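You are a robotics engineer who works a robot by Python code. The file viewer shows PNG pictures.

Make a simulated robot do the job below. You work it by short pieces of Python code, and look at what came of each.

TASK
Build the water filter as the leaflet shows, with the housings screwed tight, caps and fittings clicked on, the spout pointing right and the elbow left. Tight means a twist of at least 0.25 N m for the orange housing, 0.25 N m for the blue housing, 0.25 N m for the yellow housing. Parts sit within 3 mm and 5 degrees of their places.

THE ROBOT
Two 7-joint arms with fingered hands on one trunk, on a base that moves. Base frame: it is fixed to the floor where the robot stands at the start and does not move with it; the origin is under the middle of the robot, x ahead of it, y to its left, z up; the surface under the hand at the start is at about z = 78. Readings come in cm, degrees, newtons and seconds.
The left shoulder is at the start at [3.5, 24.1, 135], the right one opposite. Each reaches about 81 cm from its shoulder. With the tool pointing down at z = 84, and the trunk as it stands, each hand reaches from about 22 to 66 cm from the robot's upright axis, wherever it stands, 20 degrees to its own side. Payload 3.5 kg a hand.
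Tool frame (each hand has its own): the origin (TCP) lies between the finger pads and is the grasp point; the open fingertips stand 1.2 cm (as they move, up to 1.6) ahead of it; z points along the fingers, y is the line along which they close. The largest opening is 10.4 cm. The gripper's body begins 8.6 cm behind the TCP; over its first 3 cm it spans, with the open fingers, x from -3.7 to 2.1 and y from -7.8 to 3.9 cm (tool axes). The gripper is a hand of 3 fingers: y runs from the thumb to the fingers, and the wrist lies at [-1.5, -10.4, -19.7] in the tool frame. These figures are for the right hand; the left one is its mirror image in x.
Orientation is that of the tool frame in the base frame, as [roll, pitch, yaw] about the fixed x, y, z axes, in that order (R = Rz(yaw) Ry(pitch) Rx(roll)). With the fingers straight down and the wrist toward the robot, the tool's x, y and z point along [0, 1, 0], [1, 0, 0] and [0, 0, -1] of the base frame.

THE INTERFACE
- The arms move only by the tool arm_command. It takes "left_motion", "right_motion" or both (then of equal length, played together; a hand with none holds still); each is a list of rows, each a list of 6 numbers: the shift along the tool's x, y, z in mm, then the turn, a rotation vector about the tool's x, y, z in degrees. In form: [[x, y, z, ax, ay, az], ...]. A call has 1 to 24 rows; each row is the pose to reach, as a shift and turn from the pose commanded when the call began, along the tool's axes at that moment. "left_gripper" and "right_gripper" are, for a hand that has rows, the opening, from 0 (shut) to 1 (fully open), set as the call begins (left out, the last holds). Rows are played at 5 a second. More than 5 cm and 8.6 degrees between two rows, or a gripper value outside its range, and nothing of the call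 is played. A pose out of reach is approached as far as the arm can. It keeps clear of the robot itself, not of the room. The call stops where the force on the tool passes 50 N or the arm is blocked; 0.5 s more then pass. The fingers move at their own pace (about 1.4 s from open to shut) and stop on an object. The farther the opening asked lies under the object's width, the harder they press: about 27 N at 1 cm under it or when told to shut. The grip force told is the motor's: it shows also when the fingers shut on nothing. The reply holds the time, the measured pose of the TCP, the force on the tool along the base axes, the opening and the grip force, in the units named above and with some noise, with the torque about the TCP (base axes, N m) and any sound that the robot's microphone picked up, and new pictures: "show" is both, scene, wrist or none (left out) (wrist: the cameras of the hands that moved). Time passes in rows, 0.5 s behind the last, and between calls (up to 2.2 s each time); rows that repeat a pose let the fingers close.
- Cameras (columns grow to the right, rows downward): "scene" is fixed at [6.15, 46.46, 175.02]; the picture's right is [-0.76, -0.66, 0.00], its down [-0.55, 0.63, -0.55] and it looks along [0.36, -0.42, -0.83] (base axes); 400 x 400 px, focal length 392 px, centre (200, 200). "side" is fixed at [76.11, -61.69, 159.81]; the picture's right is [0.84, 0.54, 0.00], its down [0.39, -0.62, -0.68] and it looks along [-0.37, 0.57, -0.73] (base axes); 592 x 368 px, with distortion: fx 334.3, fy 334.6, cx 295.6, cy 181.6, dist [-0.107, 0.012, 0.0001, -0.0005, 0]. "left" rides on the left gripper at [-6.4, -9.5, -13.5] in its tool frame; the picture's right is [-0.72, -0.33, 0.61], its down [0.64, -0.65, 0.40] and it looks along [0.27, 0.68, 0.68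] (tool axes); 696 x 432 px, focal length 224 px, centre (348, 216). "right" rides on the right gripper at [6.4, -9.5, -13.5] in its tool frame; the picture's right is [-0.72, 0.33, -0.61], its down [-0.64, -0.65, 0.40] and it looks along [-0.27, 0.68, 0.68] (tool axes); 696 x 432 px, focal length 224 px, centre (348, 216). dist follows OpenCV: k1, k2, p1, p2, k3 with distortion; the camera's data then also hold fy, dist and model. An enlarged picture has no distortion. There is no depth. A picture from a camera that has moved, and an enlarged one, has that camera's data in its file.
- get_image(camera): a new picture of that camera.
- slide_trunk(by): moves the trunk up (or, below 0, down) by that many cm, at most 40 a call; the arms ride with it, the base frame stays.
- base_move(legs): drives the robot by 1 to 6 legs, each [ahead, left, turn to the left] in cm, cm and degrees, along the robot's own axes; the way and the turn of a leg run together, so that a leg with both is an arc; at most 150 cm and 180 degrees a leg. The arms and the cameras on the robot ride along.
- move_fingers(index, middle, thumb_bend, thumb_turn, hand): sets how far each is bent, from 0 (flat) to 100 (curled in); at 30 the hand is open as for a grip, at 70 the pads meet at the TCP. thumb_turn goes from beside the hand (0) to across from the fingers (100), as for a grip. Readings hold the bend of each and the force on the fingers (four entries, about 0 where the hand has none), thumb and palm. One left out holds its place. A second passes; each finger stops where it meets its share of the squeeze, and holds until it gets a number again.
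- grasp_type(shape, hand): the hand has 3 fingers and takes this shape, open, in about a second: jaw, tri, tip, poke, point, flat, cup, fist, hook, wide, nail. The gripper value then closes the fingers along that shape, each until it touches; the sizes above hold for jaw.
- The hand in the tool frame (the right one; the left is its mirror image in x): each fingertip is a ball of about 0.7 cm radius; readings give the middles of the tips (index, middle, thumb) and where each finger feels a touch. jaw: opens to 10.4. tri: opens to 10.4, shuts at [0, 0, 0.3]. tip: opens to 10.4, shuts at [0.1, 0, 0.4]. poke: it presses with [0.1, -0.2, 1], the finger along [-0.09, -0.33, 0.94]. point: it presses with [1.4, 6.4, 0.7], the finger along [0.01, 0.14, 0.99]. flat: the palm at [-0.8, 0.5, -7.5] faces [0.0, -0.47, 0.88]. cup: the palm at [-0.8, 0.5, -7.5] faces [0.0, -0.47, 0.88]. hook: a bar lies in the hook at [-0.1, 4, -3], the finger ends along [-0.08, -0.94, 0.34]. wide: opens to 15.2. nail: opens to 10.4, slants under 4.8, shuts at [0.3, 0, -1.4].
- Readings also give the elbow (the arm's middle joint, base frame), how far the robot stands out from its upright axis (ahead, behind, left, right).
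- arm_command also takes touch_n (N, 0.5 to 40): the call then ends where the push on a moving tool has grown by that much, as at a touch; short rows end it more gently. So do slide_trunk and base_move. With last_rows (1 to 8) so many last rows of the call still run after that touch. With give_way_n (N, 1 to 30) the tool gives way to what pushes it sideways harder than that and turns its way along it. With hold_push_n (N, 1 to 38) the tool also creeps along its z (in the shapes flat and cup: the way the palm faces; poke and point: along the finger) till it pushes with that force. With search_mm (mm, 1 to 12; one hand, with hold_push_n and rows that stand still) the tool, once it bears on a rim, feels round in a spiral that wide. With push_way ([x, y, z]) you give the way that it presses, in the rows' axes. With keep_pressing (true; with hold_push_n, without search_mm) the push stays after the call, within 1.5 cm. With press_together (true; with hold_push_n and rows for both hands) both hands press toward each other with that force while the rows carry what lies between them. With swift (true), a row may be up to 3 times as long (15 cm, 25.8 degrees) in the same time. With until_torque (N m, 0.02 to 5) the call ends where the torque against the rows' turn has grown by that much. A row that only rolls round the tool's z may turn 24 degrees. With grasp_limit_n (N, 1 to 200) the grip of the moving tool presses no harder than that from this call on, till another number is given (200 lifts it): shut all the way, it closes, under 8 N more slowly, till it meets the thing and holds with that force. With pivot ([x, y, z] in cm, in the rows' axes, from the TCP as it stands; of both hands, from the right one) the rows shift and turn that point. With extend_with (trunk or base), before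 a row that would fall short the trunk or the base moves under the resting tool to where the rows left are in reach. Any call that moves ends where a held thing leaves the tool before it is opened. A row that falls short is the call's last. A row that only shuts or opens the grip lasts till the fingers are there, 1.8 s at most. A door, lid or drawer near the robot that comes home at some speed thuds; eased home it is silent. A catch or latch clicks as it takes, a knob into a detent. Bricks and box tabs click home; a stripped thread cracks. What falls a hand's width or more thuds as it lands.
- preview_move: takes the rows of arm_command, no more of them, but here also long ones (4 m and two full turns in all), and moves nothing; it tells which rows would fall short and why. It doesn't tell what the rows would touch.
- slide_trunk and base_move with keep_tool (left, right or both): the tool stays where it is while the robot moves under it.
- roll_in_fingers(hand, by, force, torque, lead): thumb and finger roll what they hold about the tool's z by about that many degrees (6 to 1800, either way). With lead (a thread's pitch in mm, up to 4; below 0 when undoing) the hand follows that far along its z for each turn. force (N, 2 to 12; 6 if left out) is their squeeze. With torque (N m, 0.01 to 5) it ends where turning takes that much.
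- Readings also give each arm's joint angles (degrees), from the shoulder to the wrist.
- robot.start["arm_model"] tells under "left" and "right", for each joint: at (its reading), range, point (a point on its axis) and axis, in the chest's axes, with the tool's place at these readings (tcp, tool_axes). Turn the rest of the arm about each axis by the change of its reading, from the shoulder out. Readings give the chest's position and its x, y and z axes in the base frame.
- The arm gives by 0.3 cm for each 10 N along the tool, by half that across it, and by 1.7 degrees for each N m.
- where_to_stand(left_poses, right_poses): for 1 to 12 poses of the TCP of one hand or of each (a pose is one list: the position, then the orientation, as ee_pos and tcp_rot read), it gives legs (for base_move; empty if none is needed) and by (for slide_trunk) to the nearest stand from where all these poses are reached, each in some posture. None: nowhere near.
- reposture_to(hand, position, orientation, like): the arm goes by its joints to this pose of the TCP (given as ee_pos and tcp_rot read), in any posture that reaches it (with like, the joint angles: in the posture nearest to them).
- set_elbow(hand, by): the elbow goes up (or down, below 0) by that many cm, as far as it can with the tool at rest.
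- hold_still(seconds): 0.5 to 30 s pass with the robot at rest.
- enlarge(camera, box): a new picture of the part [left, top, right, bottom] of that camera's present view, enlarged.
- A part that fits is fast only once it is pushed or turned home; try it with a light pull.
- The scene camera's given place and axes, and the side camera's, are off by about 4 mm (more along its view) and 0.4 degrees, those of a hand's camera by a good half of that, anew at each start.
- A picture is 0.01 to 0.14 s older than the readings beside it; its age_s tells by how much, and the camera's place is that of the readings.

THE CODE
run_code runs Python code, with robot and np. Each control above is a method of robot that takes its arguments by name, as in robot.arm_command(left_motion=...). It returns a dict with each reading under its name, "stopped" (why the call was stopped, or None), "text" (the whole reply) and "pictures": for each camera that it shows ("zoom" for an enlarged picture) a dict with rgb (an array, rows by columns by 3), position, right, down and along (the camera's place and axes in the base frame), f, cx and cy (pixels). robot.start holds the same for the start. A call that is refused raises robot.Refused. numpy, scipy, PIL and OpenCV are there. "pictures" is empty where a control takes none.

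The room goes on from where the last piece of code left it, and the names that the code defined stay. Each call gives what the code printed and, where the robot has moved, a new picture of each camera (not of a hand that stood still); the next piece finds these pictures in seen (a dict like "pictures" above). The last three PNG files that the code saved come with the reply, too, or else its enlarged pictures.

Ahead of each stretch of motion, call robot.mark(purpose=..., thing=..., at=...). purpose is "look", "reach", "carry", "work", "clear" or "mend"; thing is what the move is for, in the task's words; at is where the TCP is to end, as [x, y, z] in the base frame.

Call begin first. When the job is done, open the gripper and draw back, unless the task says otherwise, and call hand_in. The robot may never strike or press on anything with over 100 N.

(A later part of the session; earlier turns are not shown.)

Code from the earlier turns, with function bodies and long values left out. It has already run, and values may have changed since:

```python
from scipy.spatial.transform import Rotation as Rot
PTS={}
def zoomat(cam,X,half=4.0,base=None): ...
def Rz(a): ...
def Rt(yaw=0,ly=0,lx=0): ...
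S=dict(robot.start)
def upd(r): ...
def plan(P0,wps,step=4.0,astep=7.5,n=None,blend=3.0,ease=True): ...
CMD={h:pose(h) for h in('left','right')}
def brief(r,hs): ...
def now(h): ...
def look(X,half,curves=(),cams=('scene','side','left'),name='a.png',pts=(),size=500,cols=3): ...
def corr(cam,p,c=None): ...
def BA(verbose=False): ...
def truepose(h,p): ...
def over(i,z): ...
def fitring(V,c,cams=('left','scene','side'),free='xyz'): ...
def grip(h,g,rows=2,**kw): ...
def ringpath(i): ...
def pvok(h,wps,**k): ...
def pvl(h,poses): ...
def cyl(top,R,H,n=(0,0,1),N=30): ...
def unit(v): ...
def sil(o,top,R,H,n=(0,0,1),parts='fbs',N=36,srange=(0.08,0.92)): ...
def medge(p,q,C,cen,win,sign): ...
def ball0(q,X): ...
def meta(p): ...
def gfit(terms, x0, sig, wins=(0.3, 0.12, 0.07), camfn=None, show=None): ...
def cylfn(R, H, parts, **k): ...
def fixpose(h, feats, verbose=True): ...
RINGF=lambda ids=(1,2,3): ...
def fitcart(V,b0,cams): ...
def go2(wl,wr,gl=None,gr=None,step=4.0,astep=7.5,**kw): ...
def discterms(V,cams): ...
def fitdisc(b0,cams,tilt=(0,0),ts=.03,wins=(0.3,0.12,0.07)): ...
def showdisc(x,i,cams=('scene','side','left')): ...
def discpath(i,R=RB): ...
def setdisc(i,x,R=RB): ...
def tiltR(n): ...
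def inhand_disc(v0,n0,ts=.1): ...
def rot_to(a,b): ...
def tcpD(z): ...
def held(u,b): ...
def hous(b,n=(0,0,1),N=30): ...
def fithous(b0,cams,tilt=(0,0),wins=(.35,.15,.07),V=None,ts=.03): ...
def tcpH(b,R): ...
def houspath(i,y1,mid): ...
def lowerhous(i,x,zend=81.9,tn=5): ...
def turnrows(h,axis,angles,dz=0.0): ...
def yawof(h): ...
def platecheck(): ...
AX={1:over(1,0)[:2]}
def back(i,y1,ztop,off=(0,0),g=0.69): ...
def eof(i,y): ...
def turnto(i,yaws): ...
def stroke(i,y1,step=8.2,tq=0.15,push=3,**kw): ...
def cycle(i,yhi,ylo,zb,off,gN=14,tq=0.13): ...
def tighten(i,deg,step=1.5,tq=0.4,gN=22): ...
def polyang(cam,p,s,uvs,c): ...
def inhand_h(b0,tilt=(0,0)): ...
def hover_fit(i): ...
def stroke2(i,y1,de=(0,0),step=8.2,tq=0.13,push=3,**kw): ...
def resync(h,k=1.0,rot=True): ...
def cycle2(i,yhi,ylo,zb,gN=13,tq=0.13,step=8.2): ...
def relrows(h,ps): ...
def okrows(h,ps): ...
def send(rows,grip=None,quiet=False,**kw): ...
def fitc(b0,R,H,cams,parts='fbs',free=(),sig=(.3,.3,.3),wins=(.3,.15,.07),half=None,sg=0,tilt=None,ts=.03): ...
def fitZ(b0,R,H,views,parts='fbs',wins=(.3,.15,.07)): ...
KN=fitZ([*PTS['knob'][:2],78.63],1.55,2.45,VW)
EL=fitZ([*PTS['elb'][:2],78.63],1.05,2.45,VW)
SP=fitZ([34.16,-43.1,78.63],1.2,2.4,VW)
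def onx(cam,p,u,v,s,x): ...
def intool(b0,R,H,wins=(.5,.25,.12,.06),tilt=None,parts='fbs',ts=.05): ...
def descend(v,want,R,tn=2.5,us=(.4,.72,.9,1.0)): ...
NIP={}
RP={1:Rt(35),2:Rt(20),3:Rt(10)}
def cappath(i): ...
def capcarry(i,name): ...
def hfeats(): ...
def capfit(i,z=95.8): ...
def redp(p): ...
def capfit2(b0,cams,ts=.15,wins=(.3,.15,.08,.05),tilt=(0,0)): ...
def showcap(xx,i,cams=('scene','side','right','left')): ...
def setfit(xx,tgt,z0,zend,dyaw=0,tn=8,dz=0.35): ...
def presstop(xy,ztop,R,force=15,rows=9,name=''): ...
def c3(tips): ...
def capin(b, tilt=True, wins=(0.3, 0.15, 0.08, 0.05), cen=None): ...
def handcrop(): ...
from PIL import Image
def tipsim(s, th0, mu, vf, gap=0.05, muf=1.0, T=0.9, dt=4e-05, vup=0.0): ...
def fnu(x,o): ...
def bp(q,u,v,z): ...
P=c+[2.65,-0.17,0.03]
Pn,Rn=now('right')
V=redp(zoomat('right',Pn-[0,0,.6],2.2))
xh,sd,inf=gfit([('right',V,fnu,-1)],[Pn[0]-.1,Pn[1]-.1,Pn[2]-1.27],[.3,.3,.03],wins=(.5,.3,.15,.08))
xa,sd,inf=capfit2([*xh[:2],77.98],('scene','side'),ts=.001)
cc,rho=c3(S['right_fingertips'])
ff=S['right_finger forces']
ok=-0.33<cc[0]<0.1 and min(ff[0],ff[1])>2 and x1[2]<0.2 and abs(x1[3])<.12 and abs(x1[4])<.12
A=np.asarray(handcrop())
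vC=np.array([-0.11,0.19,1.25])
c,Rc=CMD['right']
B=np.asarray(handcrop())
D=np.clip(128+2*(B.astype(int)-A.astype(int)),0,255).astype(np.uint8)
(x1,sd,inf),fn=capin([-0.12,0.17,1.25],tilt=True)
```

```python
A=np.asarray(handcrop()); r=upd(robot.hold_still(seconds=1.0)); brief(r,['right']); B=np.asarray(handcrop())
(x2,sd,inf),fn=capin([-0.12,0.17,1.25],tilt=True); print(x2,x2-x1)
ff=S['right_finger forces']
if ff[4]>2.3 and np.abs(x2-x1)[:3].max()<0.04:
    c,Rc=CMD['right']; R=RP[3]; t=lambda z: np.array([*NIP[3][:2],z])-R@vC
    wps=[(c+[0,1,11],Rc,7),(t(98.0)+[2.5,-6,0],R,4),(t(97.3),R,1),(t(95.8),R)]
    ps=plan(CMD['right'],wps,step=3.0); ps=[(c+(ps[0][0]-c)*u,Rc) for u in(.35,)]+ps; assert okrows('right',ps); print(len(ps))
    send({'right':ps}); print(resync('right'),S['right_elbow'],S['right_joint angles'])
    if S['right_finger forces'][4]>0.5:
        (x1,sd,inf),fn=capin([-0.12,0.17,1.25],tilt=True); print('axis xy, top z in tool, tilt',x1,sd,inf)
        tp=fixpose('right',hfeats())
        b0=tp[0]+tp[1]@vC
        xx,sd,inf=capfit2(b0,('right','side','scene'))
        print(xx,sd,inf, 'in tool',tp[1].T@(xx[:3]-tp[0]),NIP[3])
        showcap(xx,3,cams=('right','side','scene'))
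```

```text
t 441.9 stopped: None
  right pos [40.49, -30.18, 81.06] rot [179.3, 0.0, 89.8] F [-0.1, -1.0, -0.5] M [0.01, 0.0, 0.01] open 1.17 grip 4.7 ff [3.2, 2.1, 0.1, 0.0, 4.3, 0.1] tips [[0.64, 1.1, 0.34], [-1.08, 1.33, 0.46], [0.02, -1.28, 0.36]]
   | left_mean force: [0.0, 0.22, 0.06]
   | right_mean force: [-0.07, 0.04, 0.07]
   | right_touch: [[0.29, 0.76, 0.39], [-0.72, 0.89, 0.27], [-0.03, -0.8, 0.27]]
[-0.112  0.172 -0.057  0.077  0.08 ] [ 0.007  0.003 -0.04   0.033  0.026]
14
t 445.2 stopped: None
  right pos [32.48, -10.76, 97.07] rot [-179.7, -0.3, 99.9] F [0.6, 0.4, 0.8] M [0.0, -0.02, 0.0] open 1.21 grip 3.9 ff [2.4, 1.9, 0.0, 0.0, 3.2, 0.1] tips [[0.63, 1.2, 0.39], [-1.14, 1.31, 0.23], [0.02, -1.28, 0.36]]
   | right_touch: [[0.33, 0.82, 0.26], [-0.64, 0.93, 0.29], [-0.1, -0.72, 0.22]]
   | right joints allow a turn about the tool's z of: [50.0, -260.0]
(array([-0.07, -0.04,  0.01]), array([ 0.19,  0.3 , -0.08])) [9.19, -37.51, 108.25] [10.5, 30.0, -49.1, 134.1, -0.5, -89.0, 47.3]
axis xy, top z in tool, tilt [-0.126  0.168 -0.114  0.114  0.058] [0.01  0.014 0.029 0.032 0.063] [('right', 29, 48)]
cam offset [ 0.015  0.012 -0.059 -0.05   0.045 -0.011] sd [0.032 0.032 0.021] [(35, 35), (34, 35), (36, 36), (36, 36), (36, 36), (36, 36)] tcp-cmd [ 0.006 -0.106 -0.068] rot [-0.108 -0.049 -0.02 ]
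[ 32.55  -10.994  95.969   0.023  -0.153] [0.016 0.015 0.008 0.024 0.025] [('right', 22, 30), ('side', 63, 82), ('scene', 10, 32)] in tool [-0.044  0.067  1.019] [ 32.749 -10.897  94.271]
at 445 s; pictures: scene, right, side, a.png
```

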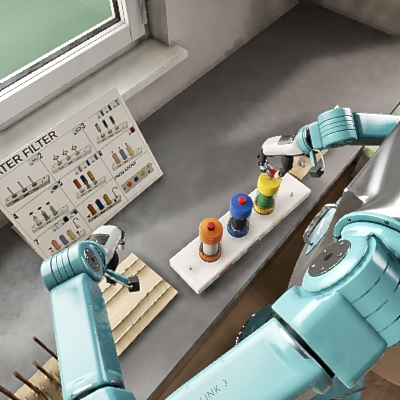

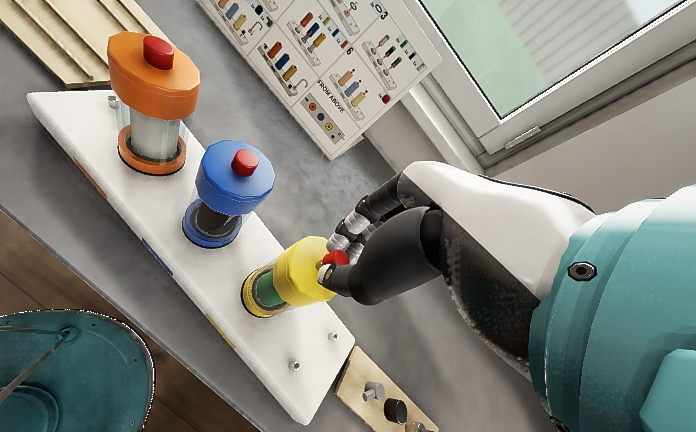

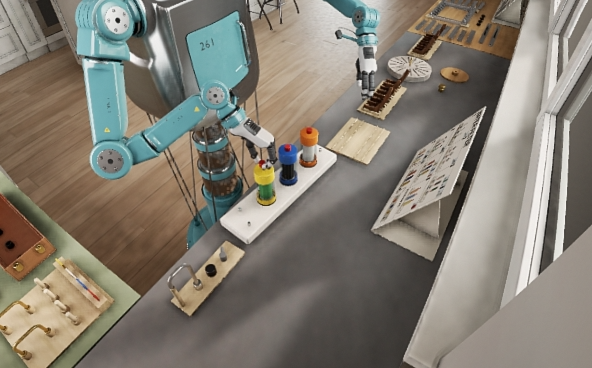

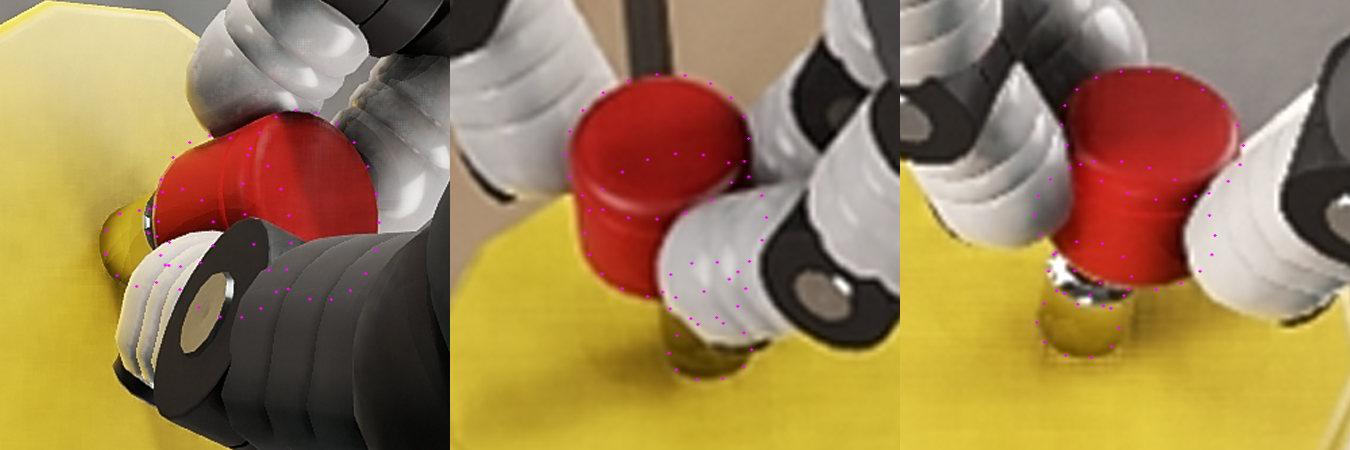

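```python
Pt,Rtool=tp
X0=xx[:3]+[0,0,.6]
VV={c:zoomat(c,X0,1.7) for c in('right','side','scene')}
def mkf(x,o):
    n=unit([x[3],x[4],1]); t=x[:3]+1.25*n; return sil(o,t,.895,1.25,n,'fbs',N=30,srange=(.15,.85)),t-n*.62
res={}
for nm,ts in(('flat',.001),('free',.15)):
    res[nm]=gfit([(c,redp(VV[c]),mkf,-1) for c in VV],[32.6,-11.05,95.85,0,0],[.3,.3,.3,ts,ts],wins=(.2,.1,.06,.04)); print(nm,res[nm],Rtool.T@(res[nm][0][:3]-Pt))
x=res['flat'][0]; n=unit([x[3],x[4],1])
look(X0,1.6,cyl(x[:3]+1.25*n,.895,1.25,n,N=40),cams=('right','side','scene'),size=650)
```

```text
flat (array([ 32.547, -11.098,  95.966,   0.   ,  -0.   ]), array([0.006, 0.005, 0.007, 0.001, 0.001]), [('right', 47, 51), ('side', 54, 95), ('scene', 16, 54)]) [-0.146  0.046  1.023]
free (array([ 32.547, -11.007,  95.975,   0.029,  -0.127]), array([0.015, 0.015, 0.007, 0.023, 0.025]), [('right', 24, 33), ('side', 88, 104), ('scene', 13, 52)]) [-0.057  0.061  1.013]
at 445 s; pictures: a.png
```

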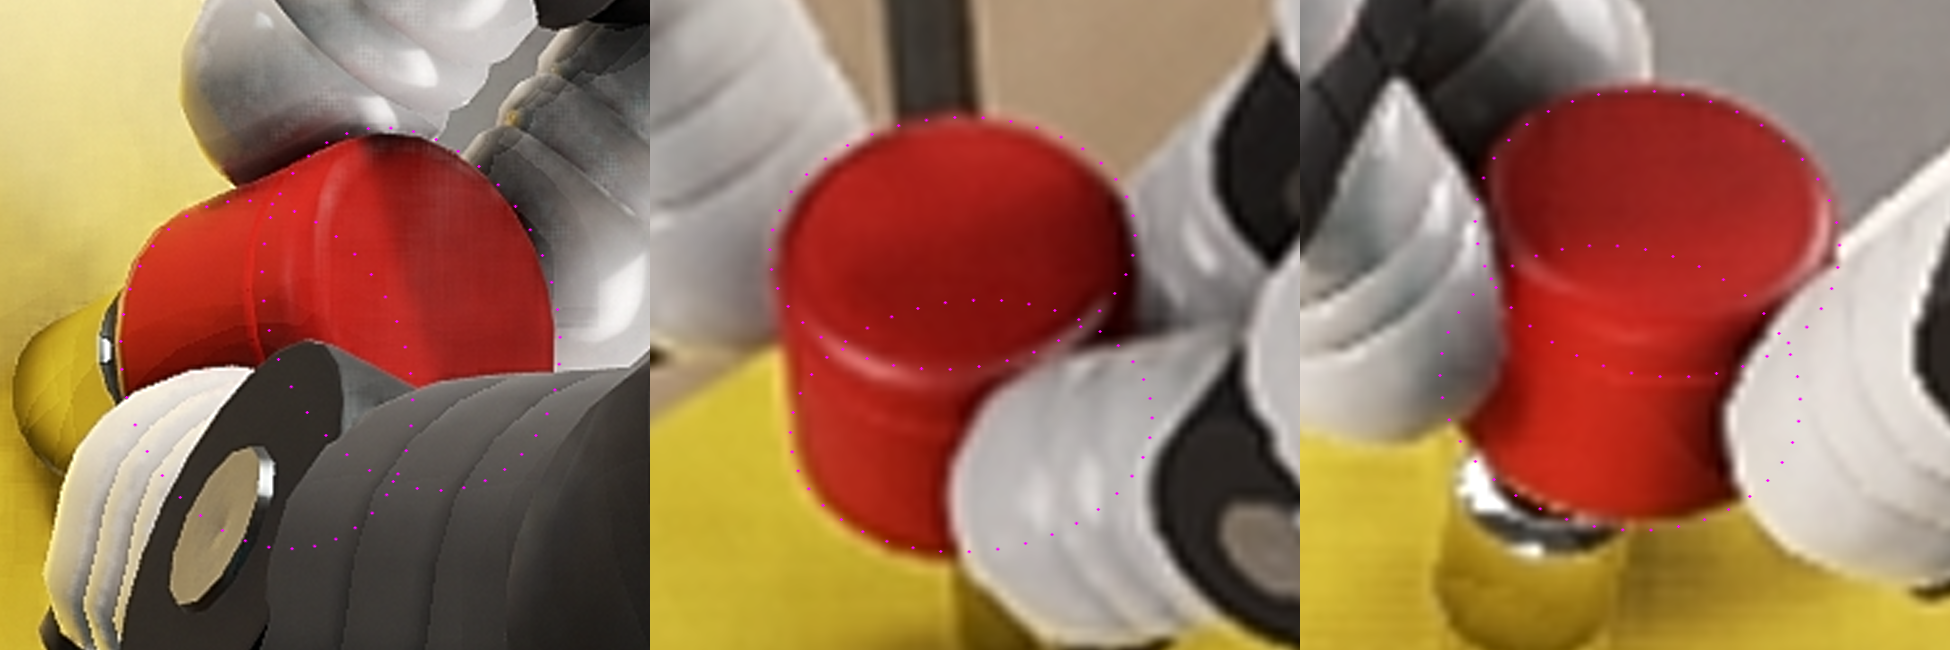

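```python
xx2=np.array([32.56,-11.07,95.95,0.0,-0.02])
robot.mark(purpose='carry',thing='red cap onto the yellow housing',at=[32.7,-10.7,95.5])
r,z=setfit(xx2,NIP[3][:2],95.55,94.35,tn=3.5,dz=.3)
b0=np.array([*NIP[3][:2],max(z,94.27)])
tp=fixpose('right',hfeats())
xx,sd,inf=capfit2(b0,('right','side','scene'),ts=.04); print(xx,sd,inf)
showcap(xx,3,cams=('right','side','scene'))
```

```text
t 446.8 stopped: None
  right pos [32.7, -10.58, 95.62] rot [-180.0, 0.8, 99.9] F [-0.9, 0.1, 2.1] M [-0.03, -0.02, 0.0] open 1.19 grip 3.4 ff [1.9, 1.4, 0.0, 0.1, 2.9, 0.0] tips [[0.63, 1.2, 0.39], [-1.15, 1.1, 0.3], [-0.03, -1.44, 0.22]]
   | right_touch: [[0.37, 0.81, 0.43], [-0.65, 0.8, 0.29], [-0.07, -0.77, 0.25]]
   | right joints allow a turn about the tool's z of: [60.0, -260.0]
bottom z about 94.41890403529072 [8.63, -36.63, 107.94]
cam offset [0.064 0.118 0.057 0.011 0.02  0.009] sd [0.03 0.03 0.02] [(35, 36), (35, 36), (36, 36), (36, 36), (36, 36), (36, 36)] tcp-cmd [ 0.03  -0.066  0.032] rot [-0.101 -0.406 -0.019]
[ 32.756 -10.921  94.478  -0.015   0.011] [0.015 0.013 0.008 0.022 0.021] [('right', 34, 36), ('side', 58, 78), ('scene', 11, 36)]
at 447 s; pictures: scene, right, side, a.png
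```

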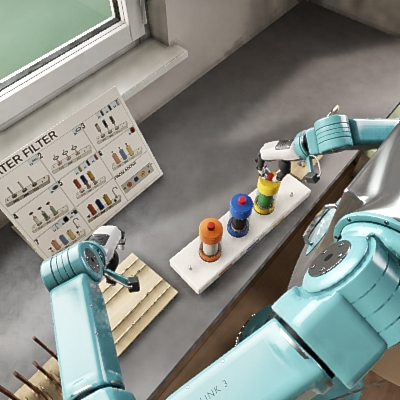

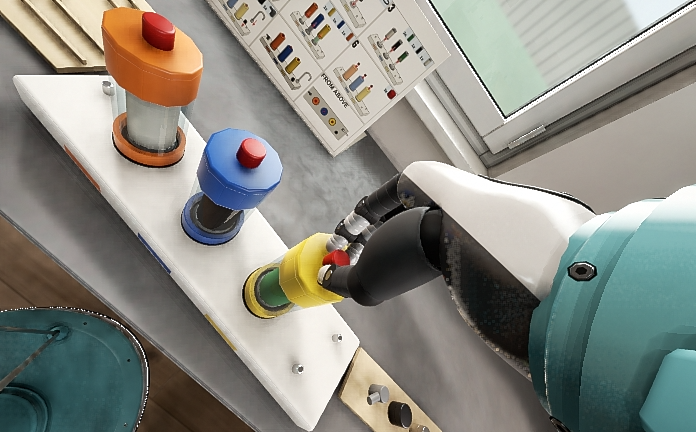

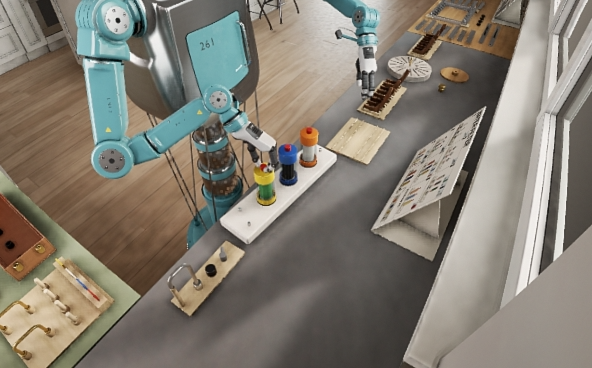

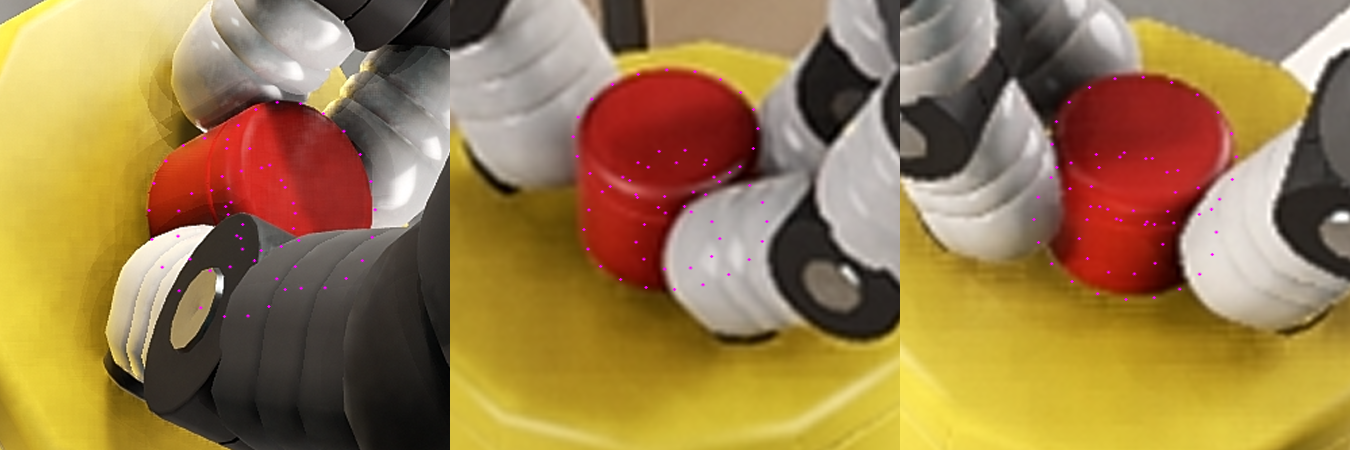

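```python
r=presstop(NIP[3][:2],95.8,RP[3],force=15,rows=9,name='press the red cap home on the yellow housing')
print(S['right_elbow'],now('right')[0])
# fittings: measure the elbow again (it was turned by the fallen cap)
xe,sd,inf=fitc(EL[0][:3],.96,2.35,('scene','side'),half=3.2); print(xe,sd,inf)
def pipefit(cen,az0,cams,zc=1.9,L=2.6,r=.47,half=3.4,free=True,wins=(.4,.2,.1,.05)):
    V={c:zoomat(c,np.array(cen)+[np.cos(az0),np.sin(az0),1.6],half) for c in cams}
    def fn(x,o):
        d=np.array([np.cos(x[0]),np.sin(x[0]),0]); b=np.array(cen)+[0,0,x[1]]; tip=b+d*x[2]
        if (o-tip)@d>0: return sil(o,tip,x[3],x[2]-1.1,d,'fs',N=20),b+d*1.9
        return sil(o,b+d*1.1,x[3],x[2]-1.1,-d,'bs',N=20),b+d*1.9
    return gfit([(c,V[c],fn,0) for c in cams],[az0,zc,L,r],[.3,.2,.2,.05] if free else [.3,.02,.02,.01],wins=wins)
xp,sd,inf=pipefit(xe[:3],np.radians(137),('scene','side')); print(np.degrees(xp[0]),xp,sd,inf)
d=np.array([np.cos(xp[0]),np.sin(xp[0]),0])
look(xe[:3]+[0,0,1.5],3.5,cyl(xe[:3]+[0,0,2.35],.96,2.35,N=30)+cyl(xe[:3]+[0,0,xp[1]]+d*xp[2],xp[3],xp[2]-1,d,N=20),cams=('scene','side'),size=700)
```

```text
t 452.1 stopped: None
  right pos [32.73, -10.45, 96.64] rot [179.6, 0.0, 100.1] F [-1.0, 1.3, 15.0] M [-0.02, 0.1, 0.02] open 0.0 grip 4.8 ff [0.0, 5.0, 0.0, 0.1, 12.1, 0.0] tips [[0.76, 0.3, 0.46], [-1.14, 0.15, 0.23], [-0.02, -0.71, 0.29]]
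   | left_mean force: [-0.02, 0.1, -0.16]
   | right_mean force: [0.1, 0.98, 11.99]
   | right_touch: [-, [-0.67, 0.01, 1.03], [-0.23, -0.7, 0.88]]
   | right joints allow a turn about the tool's z of: [60.0, -260.0]
   | heard: snap
[9.08, -36.85, 107.96] [ 32.615 -10.536  96.642]
[ 34.067 -33.122  78.72 ] [0.006 0.005 0.01 ] [('scene', 36, 66), ('side', 54, 76)]
136.20888963198652 [2.377 1.849 2.592 0.477] [0.002 0.011 0.009 0.004] [('scene', 24, 51), ('side', 57, 58)]
at 452 s; pictures: scene, right, side, a.png
```

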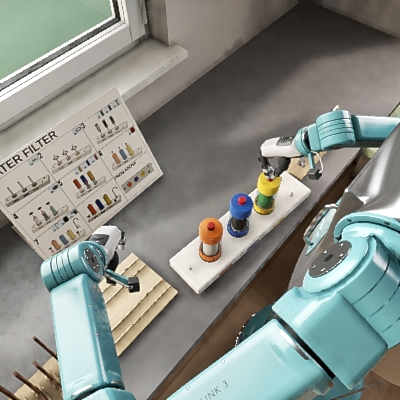

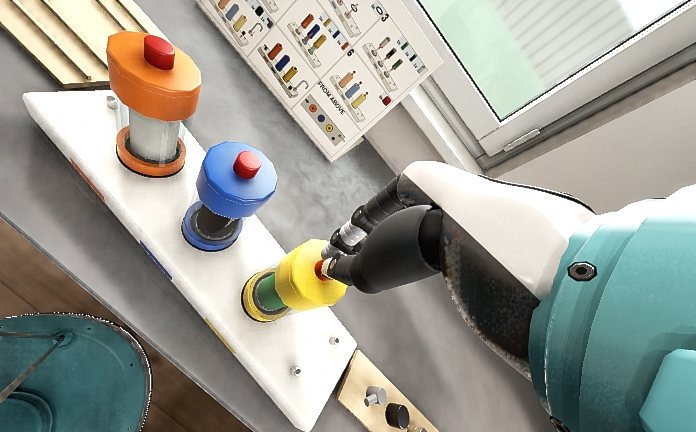

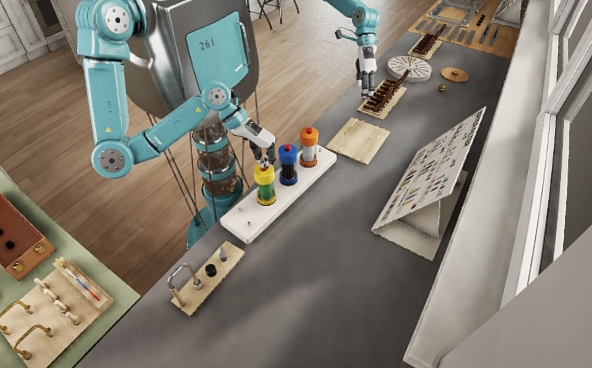

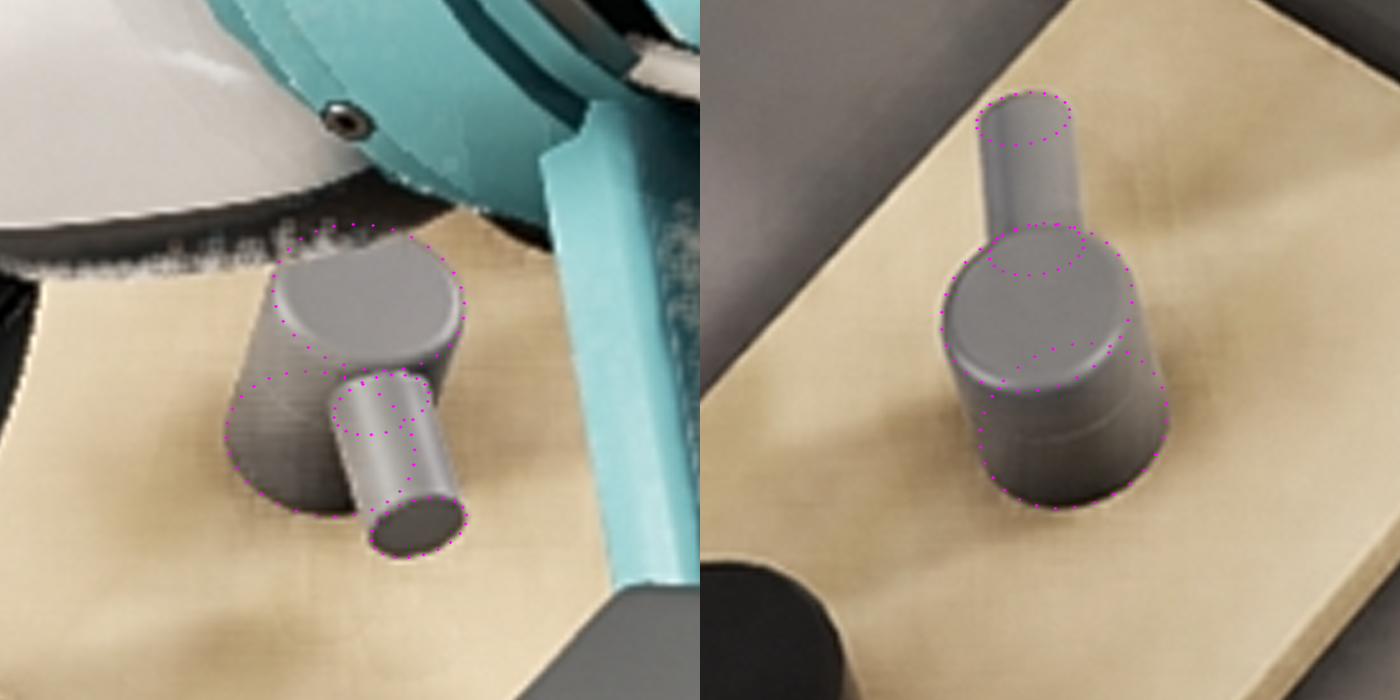

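```python
def p6(P,R): return [*map(float,P),*map(float,Rot.from_matrix(R).as_euler('xyz',degrees=True))]
LE=-5
print(Rt(0,LE)[:,2])
Rp=Rt(34,LE); Rq=Rz(-52.2)@Rp
Pp=np.array([34.07,-33.12,80.75]); Pq=np.array([35.7,16.86,83.6])
print(robot.where_to_stand(right_poses=[p6(Pq,Rq),p6(Pq+[0,3,15],Rq)])['text'])
print(robot.where_to_stand(right_poses=[p6(Pq,Rq),p6(Pq+[0,3,15],Rq),p6([34.1,-43.1,81],Rt(0)),p6([34.1,-38.1,80.7],Rt(0,-6)),p6([28.9,-19,83.6],Rt(0,6)),p6([34.4,-21.6,84],Rt(-6))])['text'])
c,Rc=CMD['right']
print('pick',pvok('right',[(c+[0,0,3],Rc),(Pp+[0,0,10],Rp),(Pp,Rp)]))
for dy in(0,12,16,20,24):
    sh=np.array([0,-dy,0])
    print(dy,'nipL',pvok('right',[(np.array([40,-10,100.]),Rt(5)),(Pq+sh+[2,3,15],Rq),(Pq+sh,Rq)]),
      'spout',pvok('right',[(np.array([34.1,-43.1,95])+sh,Rt(0)),(np.array([34.1,-43.1,81])+sh,Rt(0))]),
      'nipK',pvok('right',[(np.array([28.9,-19,100])+sh,Rt(0)),(np.array([28.9,-19,83.6])+sh,Rt(0,6))]))
print(S['stands out'],S['robot x, y, heading'],S['trunk travel left (down, up)'])
robot.enlarge(camera='side',box=[150,0,520,230])
```

```text
[ 0.    -0.087 -0.996]
legs: [[0.0, 7.5, 0.0]]
by: -20.0
legs: [[0.0, 15.0, 0.0]]
by: -10.0
pick True
15 rows: right hand would fall short: row 10, 11, 12, 13, 14, 15 (row 10: joint 2 at its end (1 is at the shoulder); short by 3.1 cm and 3.0 degrees; no clear posture reaches the last pose from here; it does with the base 0.0 cm ahead and 10.0 to the left; it does with the tool turned by [27.0, 13.0, -2.0] degrees about the base axes; with extend_with the robot looks for a place from which the rows are in reach)
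right fingertips at the last pose, as now bent (base frame): [[36.2, 17.4, 82.4], [35.6, 15.7, 82.8], [35.0, 17.0, 82.6]]
8 rows: right hand would fall short: row 3 (row 3: joint 4 at its end (1 is at the shoulder); short by 0.6 cm and 1.0 degrees; another posture of the arm reaches the last pose; with extend_with the robot looks for a place from which the rows are in reach)
right fingertips at the last pose, as now bent (base frame): [[29.3, -18.3, 82.7], [29.2, -20.1, 82.7], [28.3, -19.0, 82.7]]
0 nipL False spout True nipK False
12 nipL True spout True nipK True
16 nipL True spout True nipK True
20 nipL True spout True nipK True
19 rows: right hand would fall short: row 18, 19 (row 18: the arm is stretched; short by 1.3 cm and 0.0 degrees; the last pose is in reach with the trunk moved by -10.0 cm; with extend_with the robot looks for a place from which the rows are in reach)
right fingertips at the last pose, as now bent (base frame): [[34.5, -66.4, 80.1], [34.4, -68.2, 80.3], [33.5, -67.1, 80.2]]
24 nipL True spout False nipK True
[47.9, 24.0, 58.9, 44.1] [-0.1, -0.08, 0.2] [-44.3, 31.1]
at 452 s; pictures: scene, side, 2018_zoom.png
```

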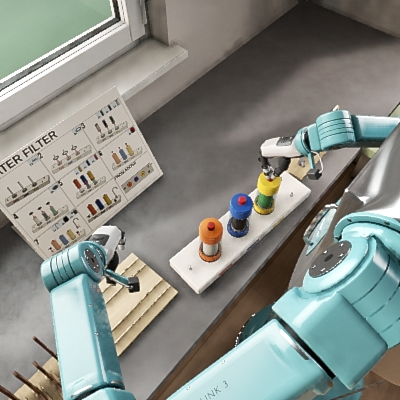

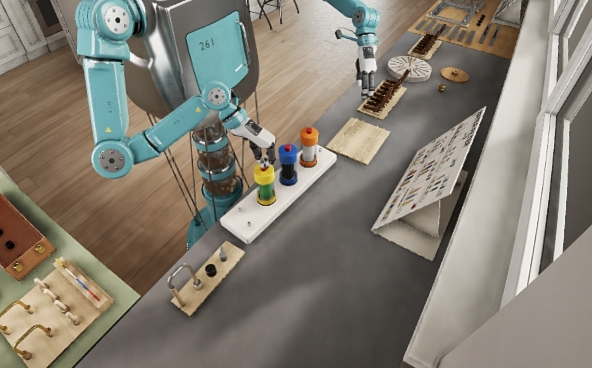

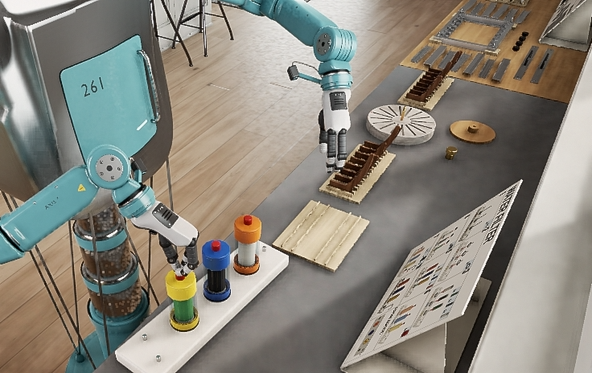

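```python
print(resync('right',0.7))
c,Rc=CMD['right']
RE=Rt(34,-5)
gE=np.array([*xe[:2],xe[2]+1.65])          # point on the elbow's axis that is to lie between the tips
wantE=np.array([-0.15,0.1,0.35])
hov=gE-RE@wantE+[0,0,2.9]
wps=[(c+[0,0,3],Rc,2),(np.array([34,-24,98.5]),Rt(24,-3),6),(hov+[0,0.5,5],RE,4),(hov,RE)]
ps=plan(CMD['right'],wps); print(len(ps),okrows('right',ps))
if okrows('right',ps):
    robot.mark(purpose='reach',thing='elbow',at=list(map(float,gE-RE@wantE)))
    send({'right':ps},{'right':0.28})
    print(resync('right'),S['right_elbow'],S['right_joint angles'])
    Pn,Rn=now('right')
    x2,sd,inf=fitc(xe[:3],.96,2.35,('right',),sig=(.3,.3,.02),wins=(.4,.2,.1,.05)); v=Rn.T@(x2[:3]+[0,0,1.65]-Pn); print(x2,sd,inf,v,'by fixed',CMD['right'][1].T@(gE-CMD['right'][0]))
    look(xe[:3]+[0,0,2],4,cyl(x2[:3]+[0,0,2.35],.96,2.35,N=20),cams=('right','side','scene'),size=600)
```

```text
(array([0.13, 0.19, 0.  ]), array([ 0.02, -0.39,  0.05]))
10 True
t 454.5 stopped: None
  right pos [33.78, -33.3, 83.11] rot [-179.8, 5.0, 123.9] F [-0.5, -0.9, 0.0] M [0.0, -0.03, -0.02] open 2.99 grip 0.0 ff [0.0, 0.0, 0.0, 0.0, 0.0, 0.0] tips [[0.59, 2.31, 0.4], [-1.1, 2.23, 0.37], [0.04, -2.17, 0.26]]
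   | right joints allow a turn about the tool's z of: [110.0, -10.0]
(array([-0.08, -0.3 , -0.62]), array([-0.12,  0.13, -0.13])) [5.15, -50.02, 118.88] [1.1, 62.5, -43.5, 101.0, 35.9, -21.7, 8.4]
[ 34.07  -33.172  78.716] [0.016 0.006 0.019] [('right', 48, 63)] [0.237 0.311 2.479] by fixed [0.254 0.341 2.6  ]
at 455 s; pictures: scene, right, side, a.png
```

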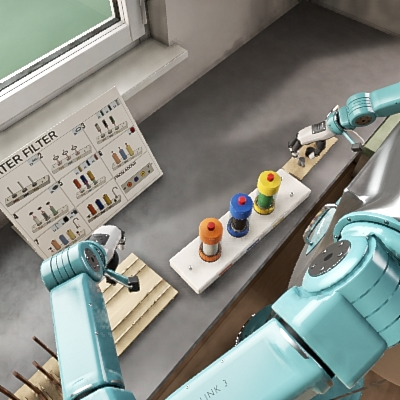

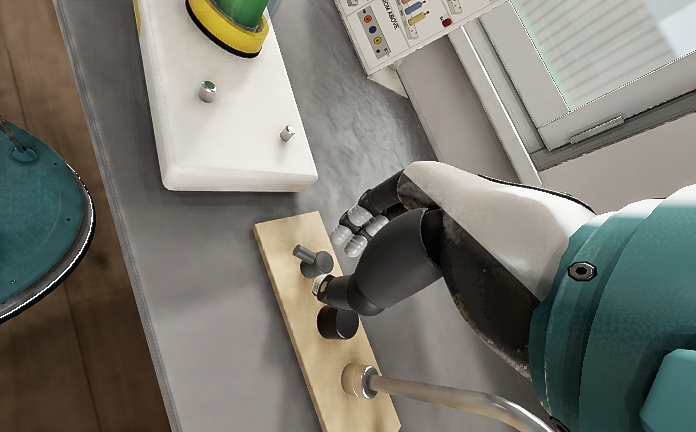

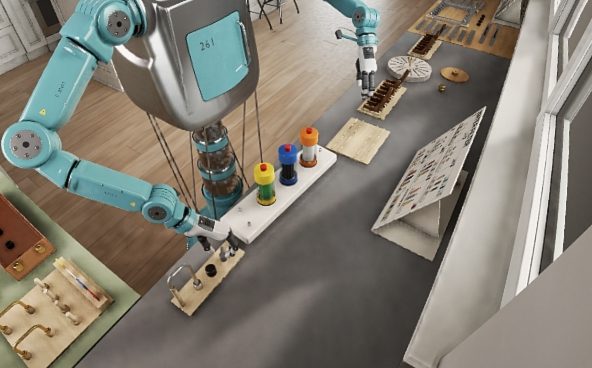

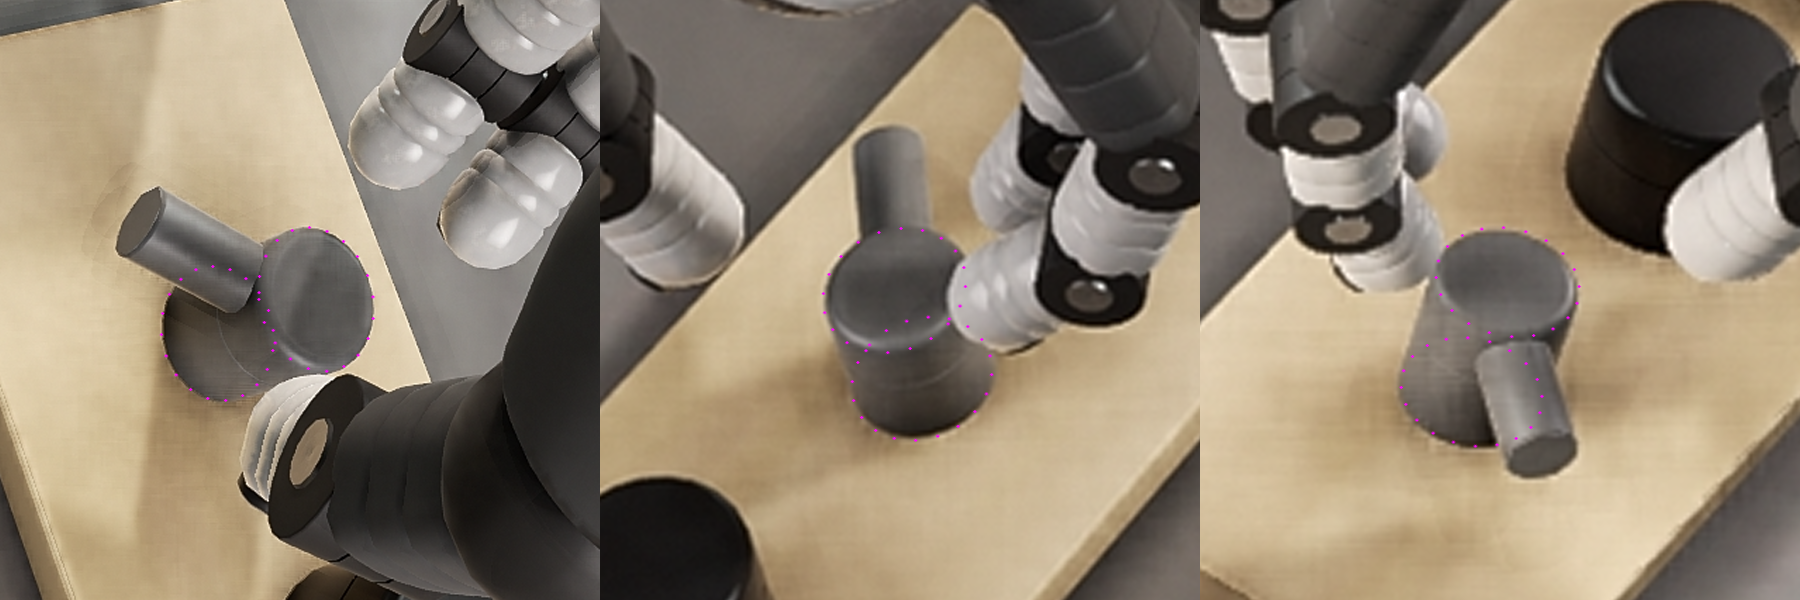

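```python
r=descend([0.24,0.32,2.53],[-0.14,0.12,0.35],RE,tn=2.0)
if not r['stopped']:
    r=grip('right',0.108,2,grasp_limit_n=9)
print(c3(S['right_fingertips']))
Pn,Rn=now('right')
x2,sd,inf=fitc(xe[:3],.96,2.35,('right',),sig=(.3,.3,.02),wins=(.3,.15,.08,.05)); v=Rn.T@(x2[:3]+[0,0,1.65]-Pn); print(x2,sd,inf,v)
xp2,sd,inf=pipefit(x2[:3],xp[0],('right',),zc=1.85,L=2.59,r=.477,free=False); print(np.degrees(xp2[0]),xp2,sd,inf)
d=np.array([np.cos(xp2[0]),np.sin(xp2[0]),0])
look(xe[:3]+[0,0,1.6],3.2,cyl(x2[:3]+[0,0,2.35],.96,2.35,N=20)+cyl(x2[:3]+[0,0,xp2[1]]+d*xp2[2],xp2[3],xp2[2]-1,d,N=20),cams=('right','side','scene'),size=600)
```

```text
t 456.0 stopped: None
  right pos [33.86, -32.98, 80.81] rot [-179.8, 4.9, 124.5] F [-0.3, -0.3, 0.5] M [-0.01, -0.02, 0.01] open 2.99 grip 0.0 ff [0.0, 0.0, 0.0, 0.0, 0.0, 0.0] tips [[0.59, 2.31, 0.4], [-1.1, 2.23, 0.37], [0.04, -2.17, 0.26]]
   | right joints allow a turn about the tool's z of: [90.0, -10.0]
t 457.7 stopped: None
  right pos [33.86, -32.98, 80.81] rot [-179.8, 4.9, 124.5] F [0.5, 0.2, -0.5] M [-0.03, -0.05, 0.0] open 1.32 grip 6.3 ff [3.7, 2.7, 0.0, 0.0, 6.1, 0.1] tips [[0.61, 1.22, 0.46], [-1.24, 1.34, 0.48], [0.04, -1.4, 0.21]]
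   | left_mean force: [0.02, -0.18, 0.07]
   | right_mean force: [-0.05, 0.14, -0.11]
   | right_touch: [[0.28, 0.84, 0.33], [-0.87, 0.92, 0.56], [-0.17, -0.83, 0.29]]
   | right joints allow a turn about the tool's z of: [90.0, -10.0]
(array([-0.394,  0.066]), np.float64(1.5291619713153537))
[ 34.251 -32.871  78.725] [0.024 0.007 0.019] [('right', 27, 50)] [-0.065  0.38   0.478]
142.2077396168724 [2.482 1.846 2.59  0.475] [0.007 0.02  0.02  0.007] [('right', 17, 27)]
at 458 s; pictures: scene, right, side, a.png
```

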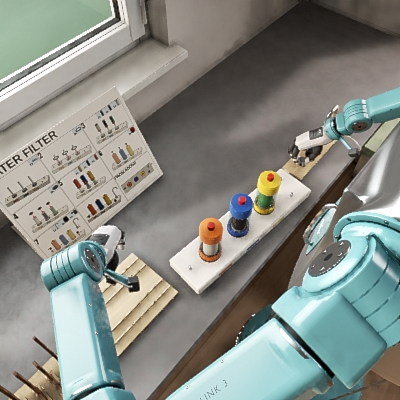

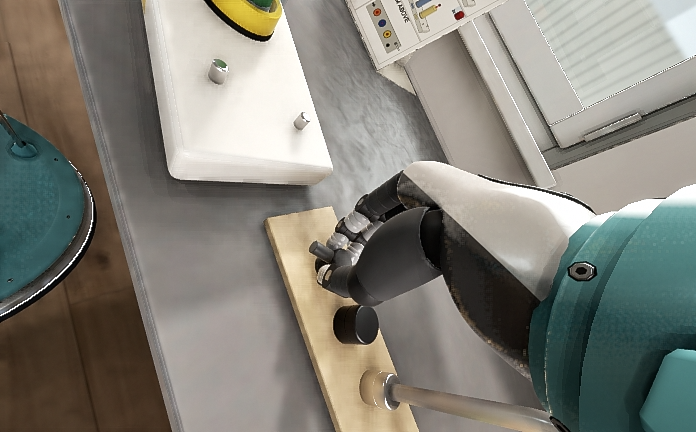

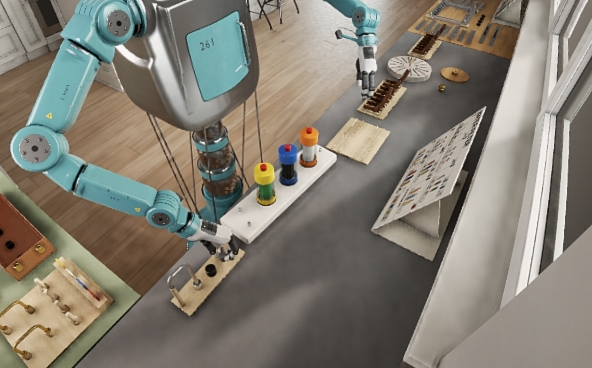

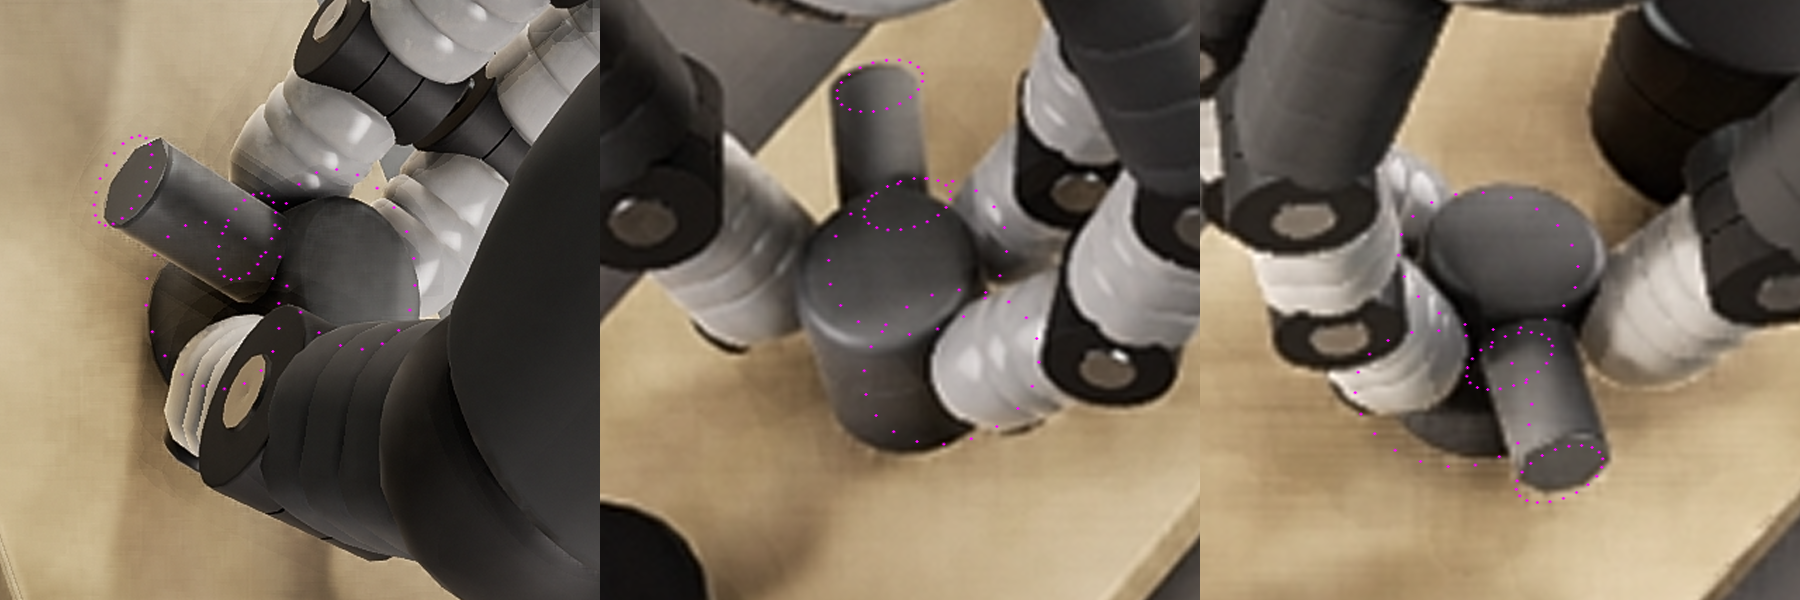

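```python
def elbcurves(x,o):
    n=unit([x[3],x[4],1]); Q=rot_to([0,0,1],n); d=Q@np.array([np.cos(x[5]),np.sin(x[5]),0]); b=x[:3]+1.85*n; tip=b+d*2.59
    body=sil(o,x[:3]+2.33*n,.96,2.33,n,'fbs',N=24,srange=(.15,.85))
    pipe=sil(o,tip,.477,1.5,d,'fs',N=20) if (o-tip)@d>0 else sil(o,b+d*1.09,.477,1.5,-d,'bs',N=20)
    return body,pipe,x[:3]+1.17*n,b+d*1.85
def elbfit(x0,cams,sig=(.2,.2,.2,.08,.08,.1),wins=(.2,.1,.06,.04)):
    x0=np.array(x0,float); cen=x0[:3]+[.6*np.cos(x0[5]),.6*np.sin(x0[5]),1.4]; T_=[]
    for c in cams:
        V=zoomat(c,cen,2.9)
        T_+=[(c,V,lambda x,o:(lambda e:(e[0],e[2]))(elbcurves(x,o)),0),(c,V,lambda x,o:(lambda e:(e[1],e[3]))(elbcurves(x,o)),0)]
    return gfit(T_,x0,sig,wins=wins)
def showelb(x,cams,size=600,extra=[]):
    n=unit([x[3],x[4],1]); d=rot_to([0,0,1],n)@np.array([np.cos(x[5]),np.sin(x[5]),0])
    look(x[:3]+1.2*n+.5*d,3.0,cyl(x[:3]+2.33*n,.96,2.33,n,N=24)+cyl(x[:3]+1.85*n+d*2.59,.477,1.55,d,N=16)+extra,cams=cams,size=size,cols=4)
xE,sd,inf=elbfit([*xe[:3],0,0,xp[0]],('scene','side')); print(xE,np.degrees(xE[5]),sd,inf)
tp=fixpose('right',[(np.array([*AX[3],82.08]),2.9,1.5,'b',0),(KN[0][:3],1.376,2.29,'fbs',0),(SP[0][:3],1.08,2.3,'bs',0),(np.array([*PTS['nipS'][:2],81.6]),.43,1.08,'fbs',0),(np.array([*PTS['nipK'][:2],81.6]),.43,1.08,'fbs',0)])
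def totool(x,tp):
    n=unit([x[3],x[4],1]); Q=rot_to([0,0,1],n)@Rz(np.degrees(x[5])); return tp[1].T@(x[:3]-tp[0]),tp[1].T@Q
def fromtool(e,tp):
    Q=tp[1]@e[1]; n=Q[:,2]; d=rot_to([0,0,1],n).T@Q[:,0]; return np.array([*(tp[0]+tp[1]@e[0]),n[0]/n[2],n[1]/n[2],np.arctan2(d[1],d[0])])
eT=totool(xE,tp); print(eT)
A=np.asarray(robot.enlarge(camera='right',box=[295,225,375,295])['pictures']['zoom']['rgb'])
resync('right',0.5); c,Rc=CMD['right']
robot.mark(purpose='carry',thing='elbow to the left nipple',at=[35.7,16.9,83.7])
send({'right':[(c+[0,0,z],Rc) for z in(.2,.6,1.2,2.0,2.8)]})
B=np.asarray(robot.enlarge(camera='right',box=[295,225,375,295])['pictures']['zoom']['rgb'])
D=np.clip(128+2*(B.astype(int)-A.astype(int)),0,255).astype(np.uint8)
Image.fromarray(np.hstack([A,B,D]).astype(np.uint8)).resize((1950,404)).save('b.png')
x0=fromtool(eT,now('right'))
xE2,sd,inf=elbfit(x0,('scene','side')); print(x0,xE2,np.degrees(xE2[5]),sd,inf)
showelb(xE2,('right','side','scene'))
```

```text
[ 34.01  -33.166  78.753   0.038  -0.001   2.376] 136.15989089091372 [0.01  0.008 0.008 0.006 0.006 0.004] [('scene', 48, 84), ('scene', 40, 58), ('side', 42, 77), ('side', 59, 60)]
cam offset [-0.026 -0.021 -0.002 -0.007 -0.001  0.102] sd [0.014 0.019 0.012] [(116, 132), (75, 104), (69, 138), (78, 112)] tcp-cmd [-0.012  0.05   0.061] rot [-0.027 -0.025  0.223]
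(array([-0.032,  0.05 ,  2.096]), array([[ 0.972, -0.209, -0.109],
       [-0.206, -0.978,  0.031],
       [-0.113, -0.007, -0.994]]))
t 459.2 stopped: None
  right pos [33.75, -32.86, 83.63] rot [-179.8, 5.0, 124.5] F [0.4, -0.1, 0.1] M [-0.01, -0.01, 0.01] open 1.26 grip 3.6 ff [1.6, 2.1, 0.0, 0.1, 2.7, 0.0] tips [[0.55, 1.3, 0.39], [-1.18, 1.34, 0.38], [0.01, -1.52, 0.26]]
   | right_touch: [[0.34, 0.83, 0.54], [-0.81, 0.91, 0.49], [-0.21, -0.97, 0.37]]
   | right joints allow a turn about the tool's z of: [110.0, -10.0]
[ 33.99  -33.299  81.418   0.04    0.001   2.377] [ 33.972 -33.314  81.457   0.002   0.04    2.387] 136.75857536965688 [0.008 0.007 0.007 0.006 0.006 0.004] [('scene', 50, 75), ('scene', 42, 58), ('side', 61, 80), ('side', 55, 60)]
at 459 s; pictures: scene, right, side, b.png, a.png
```

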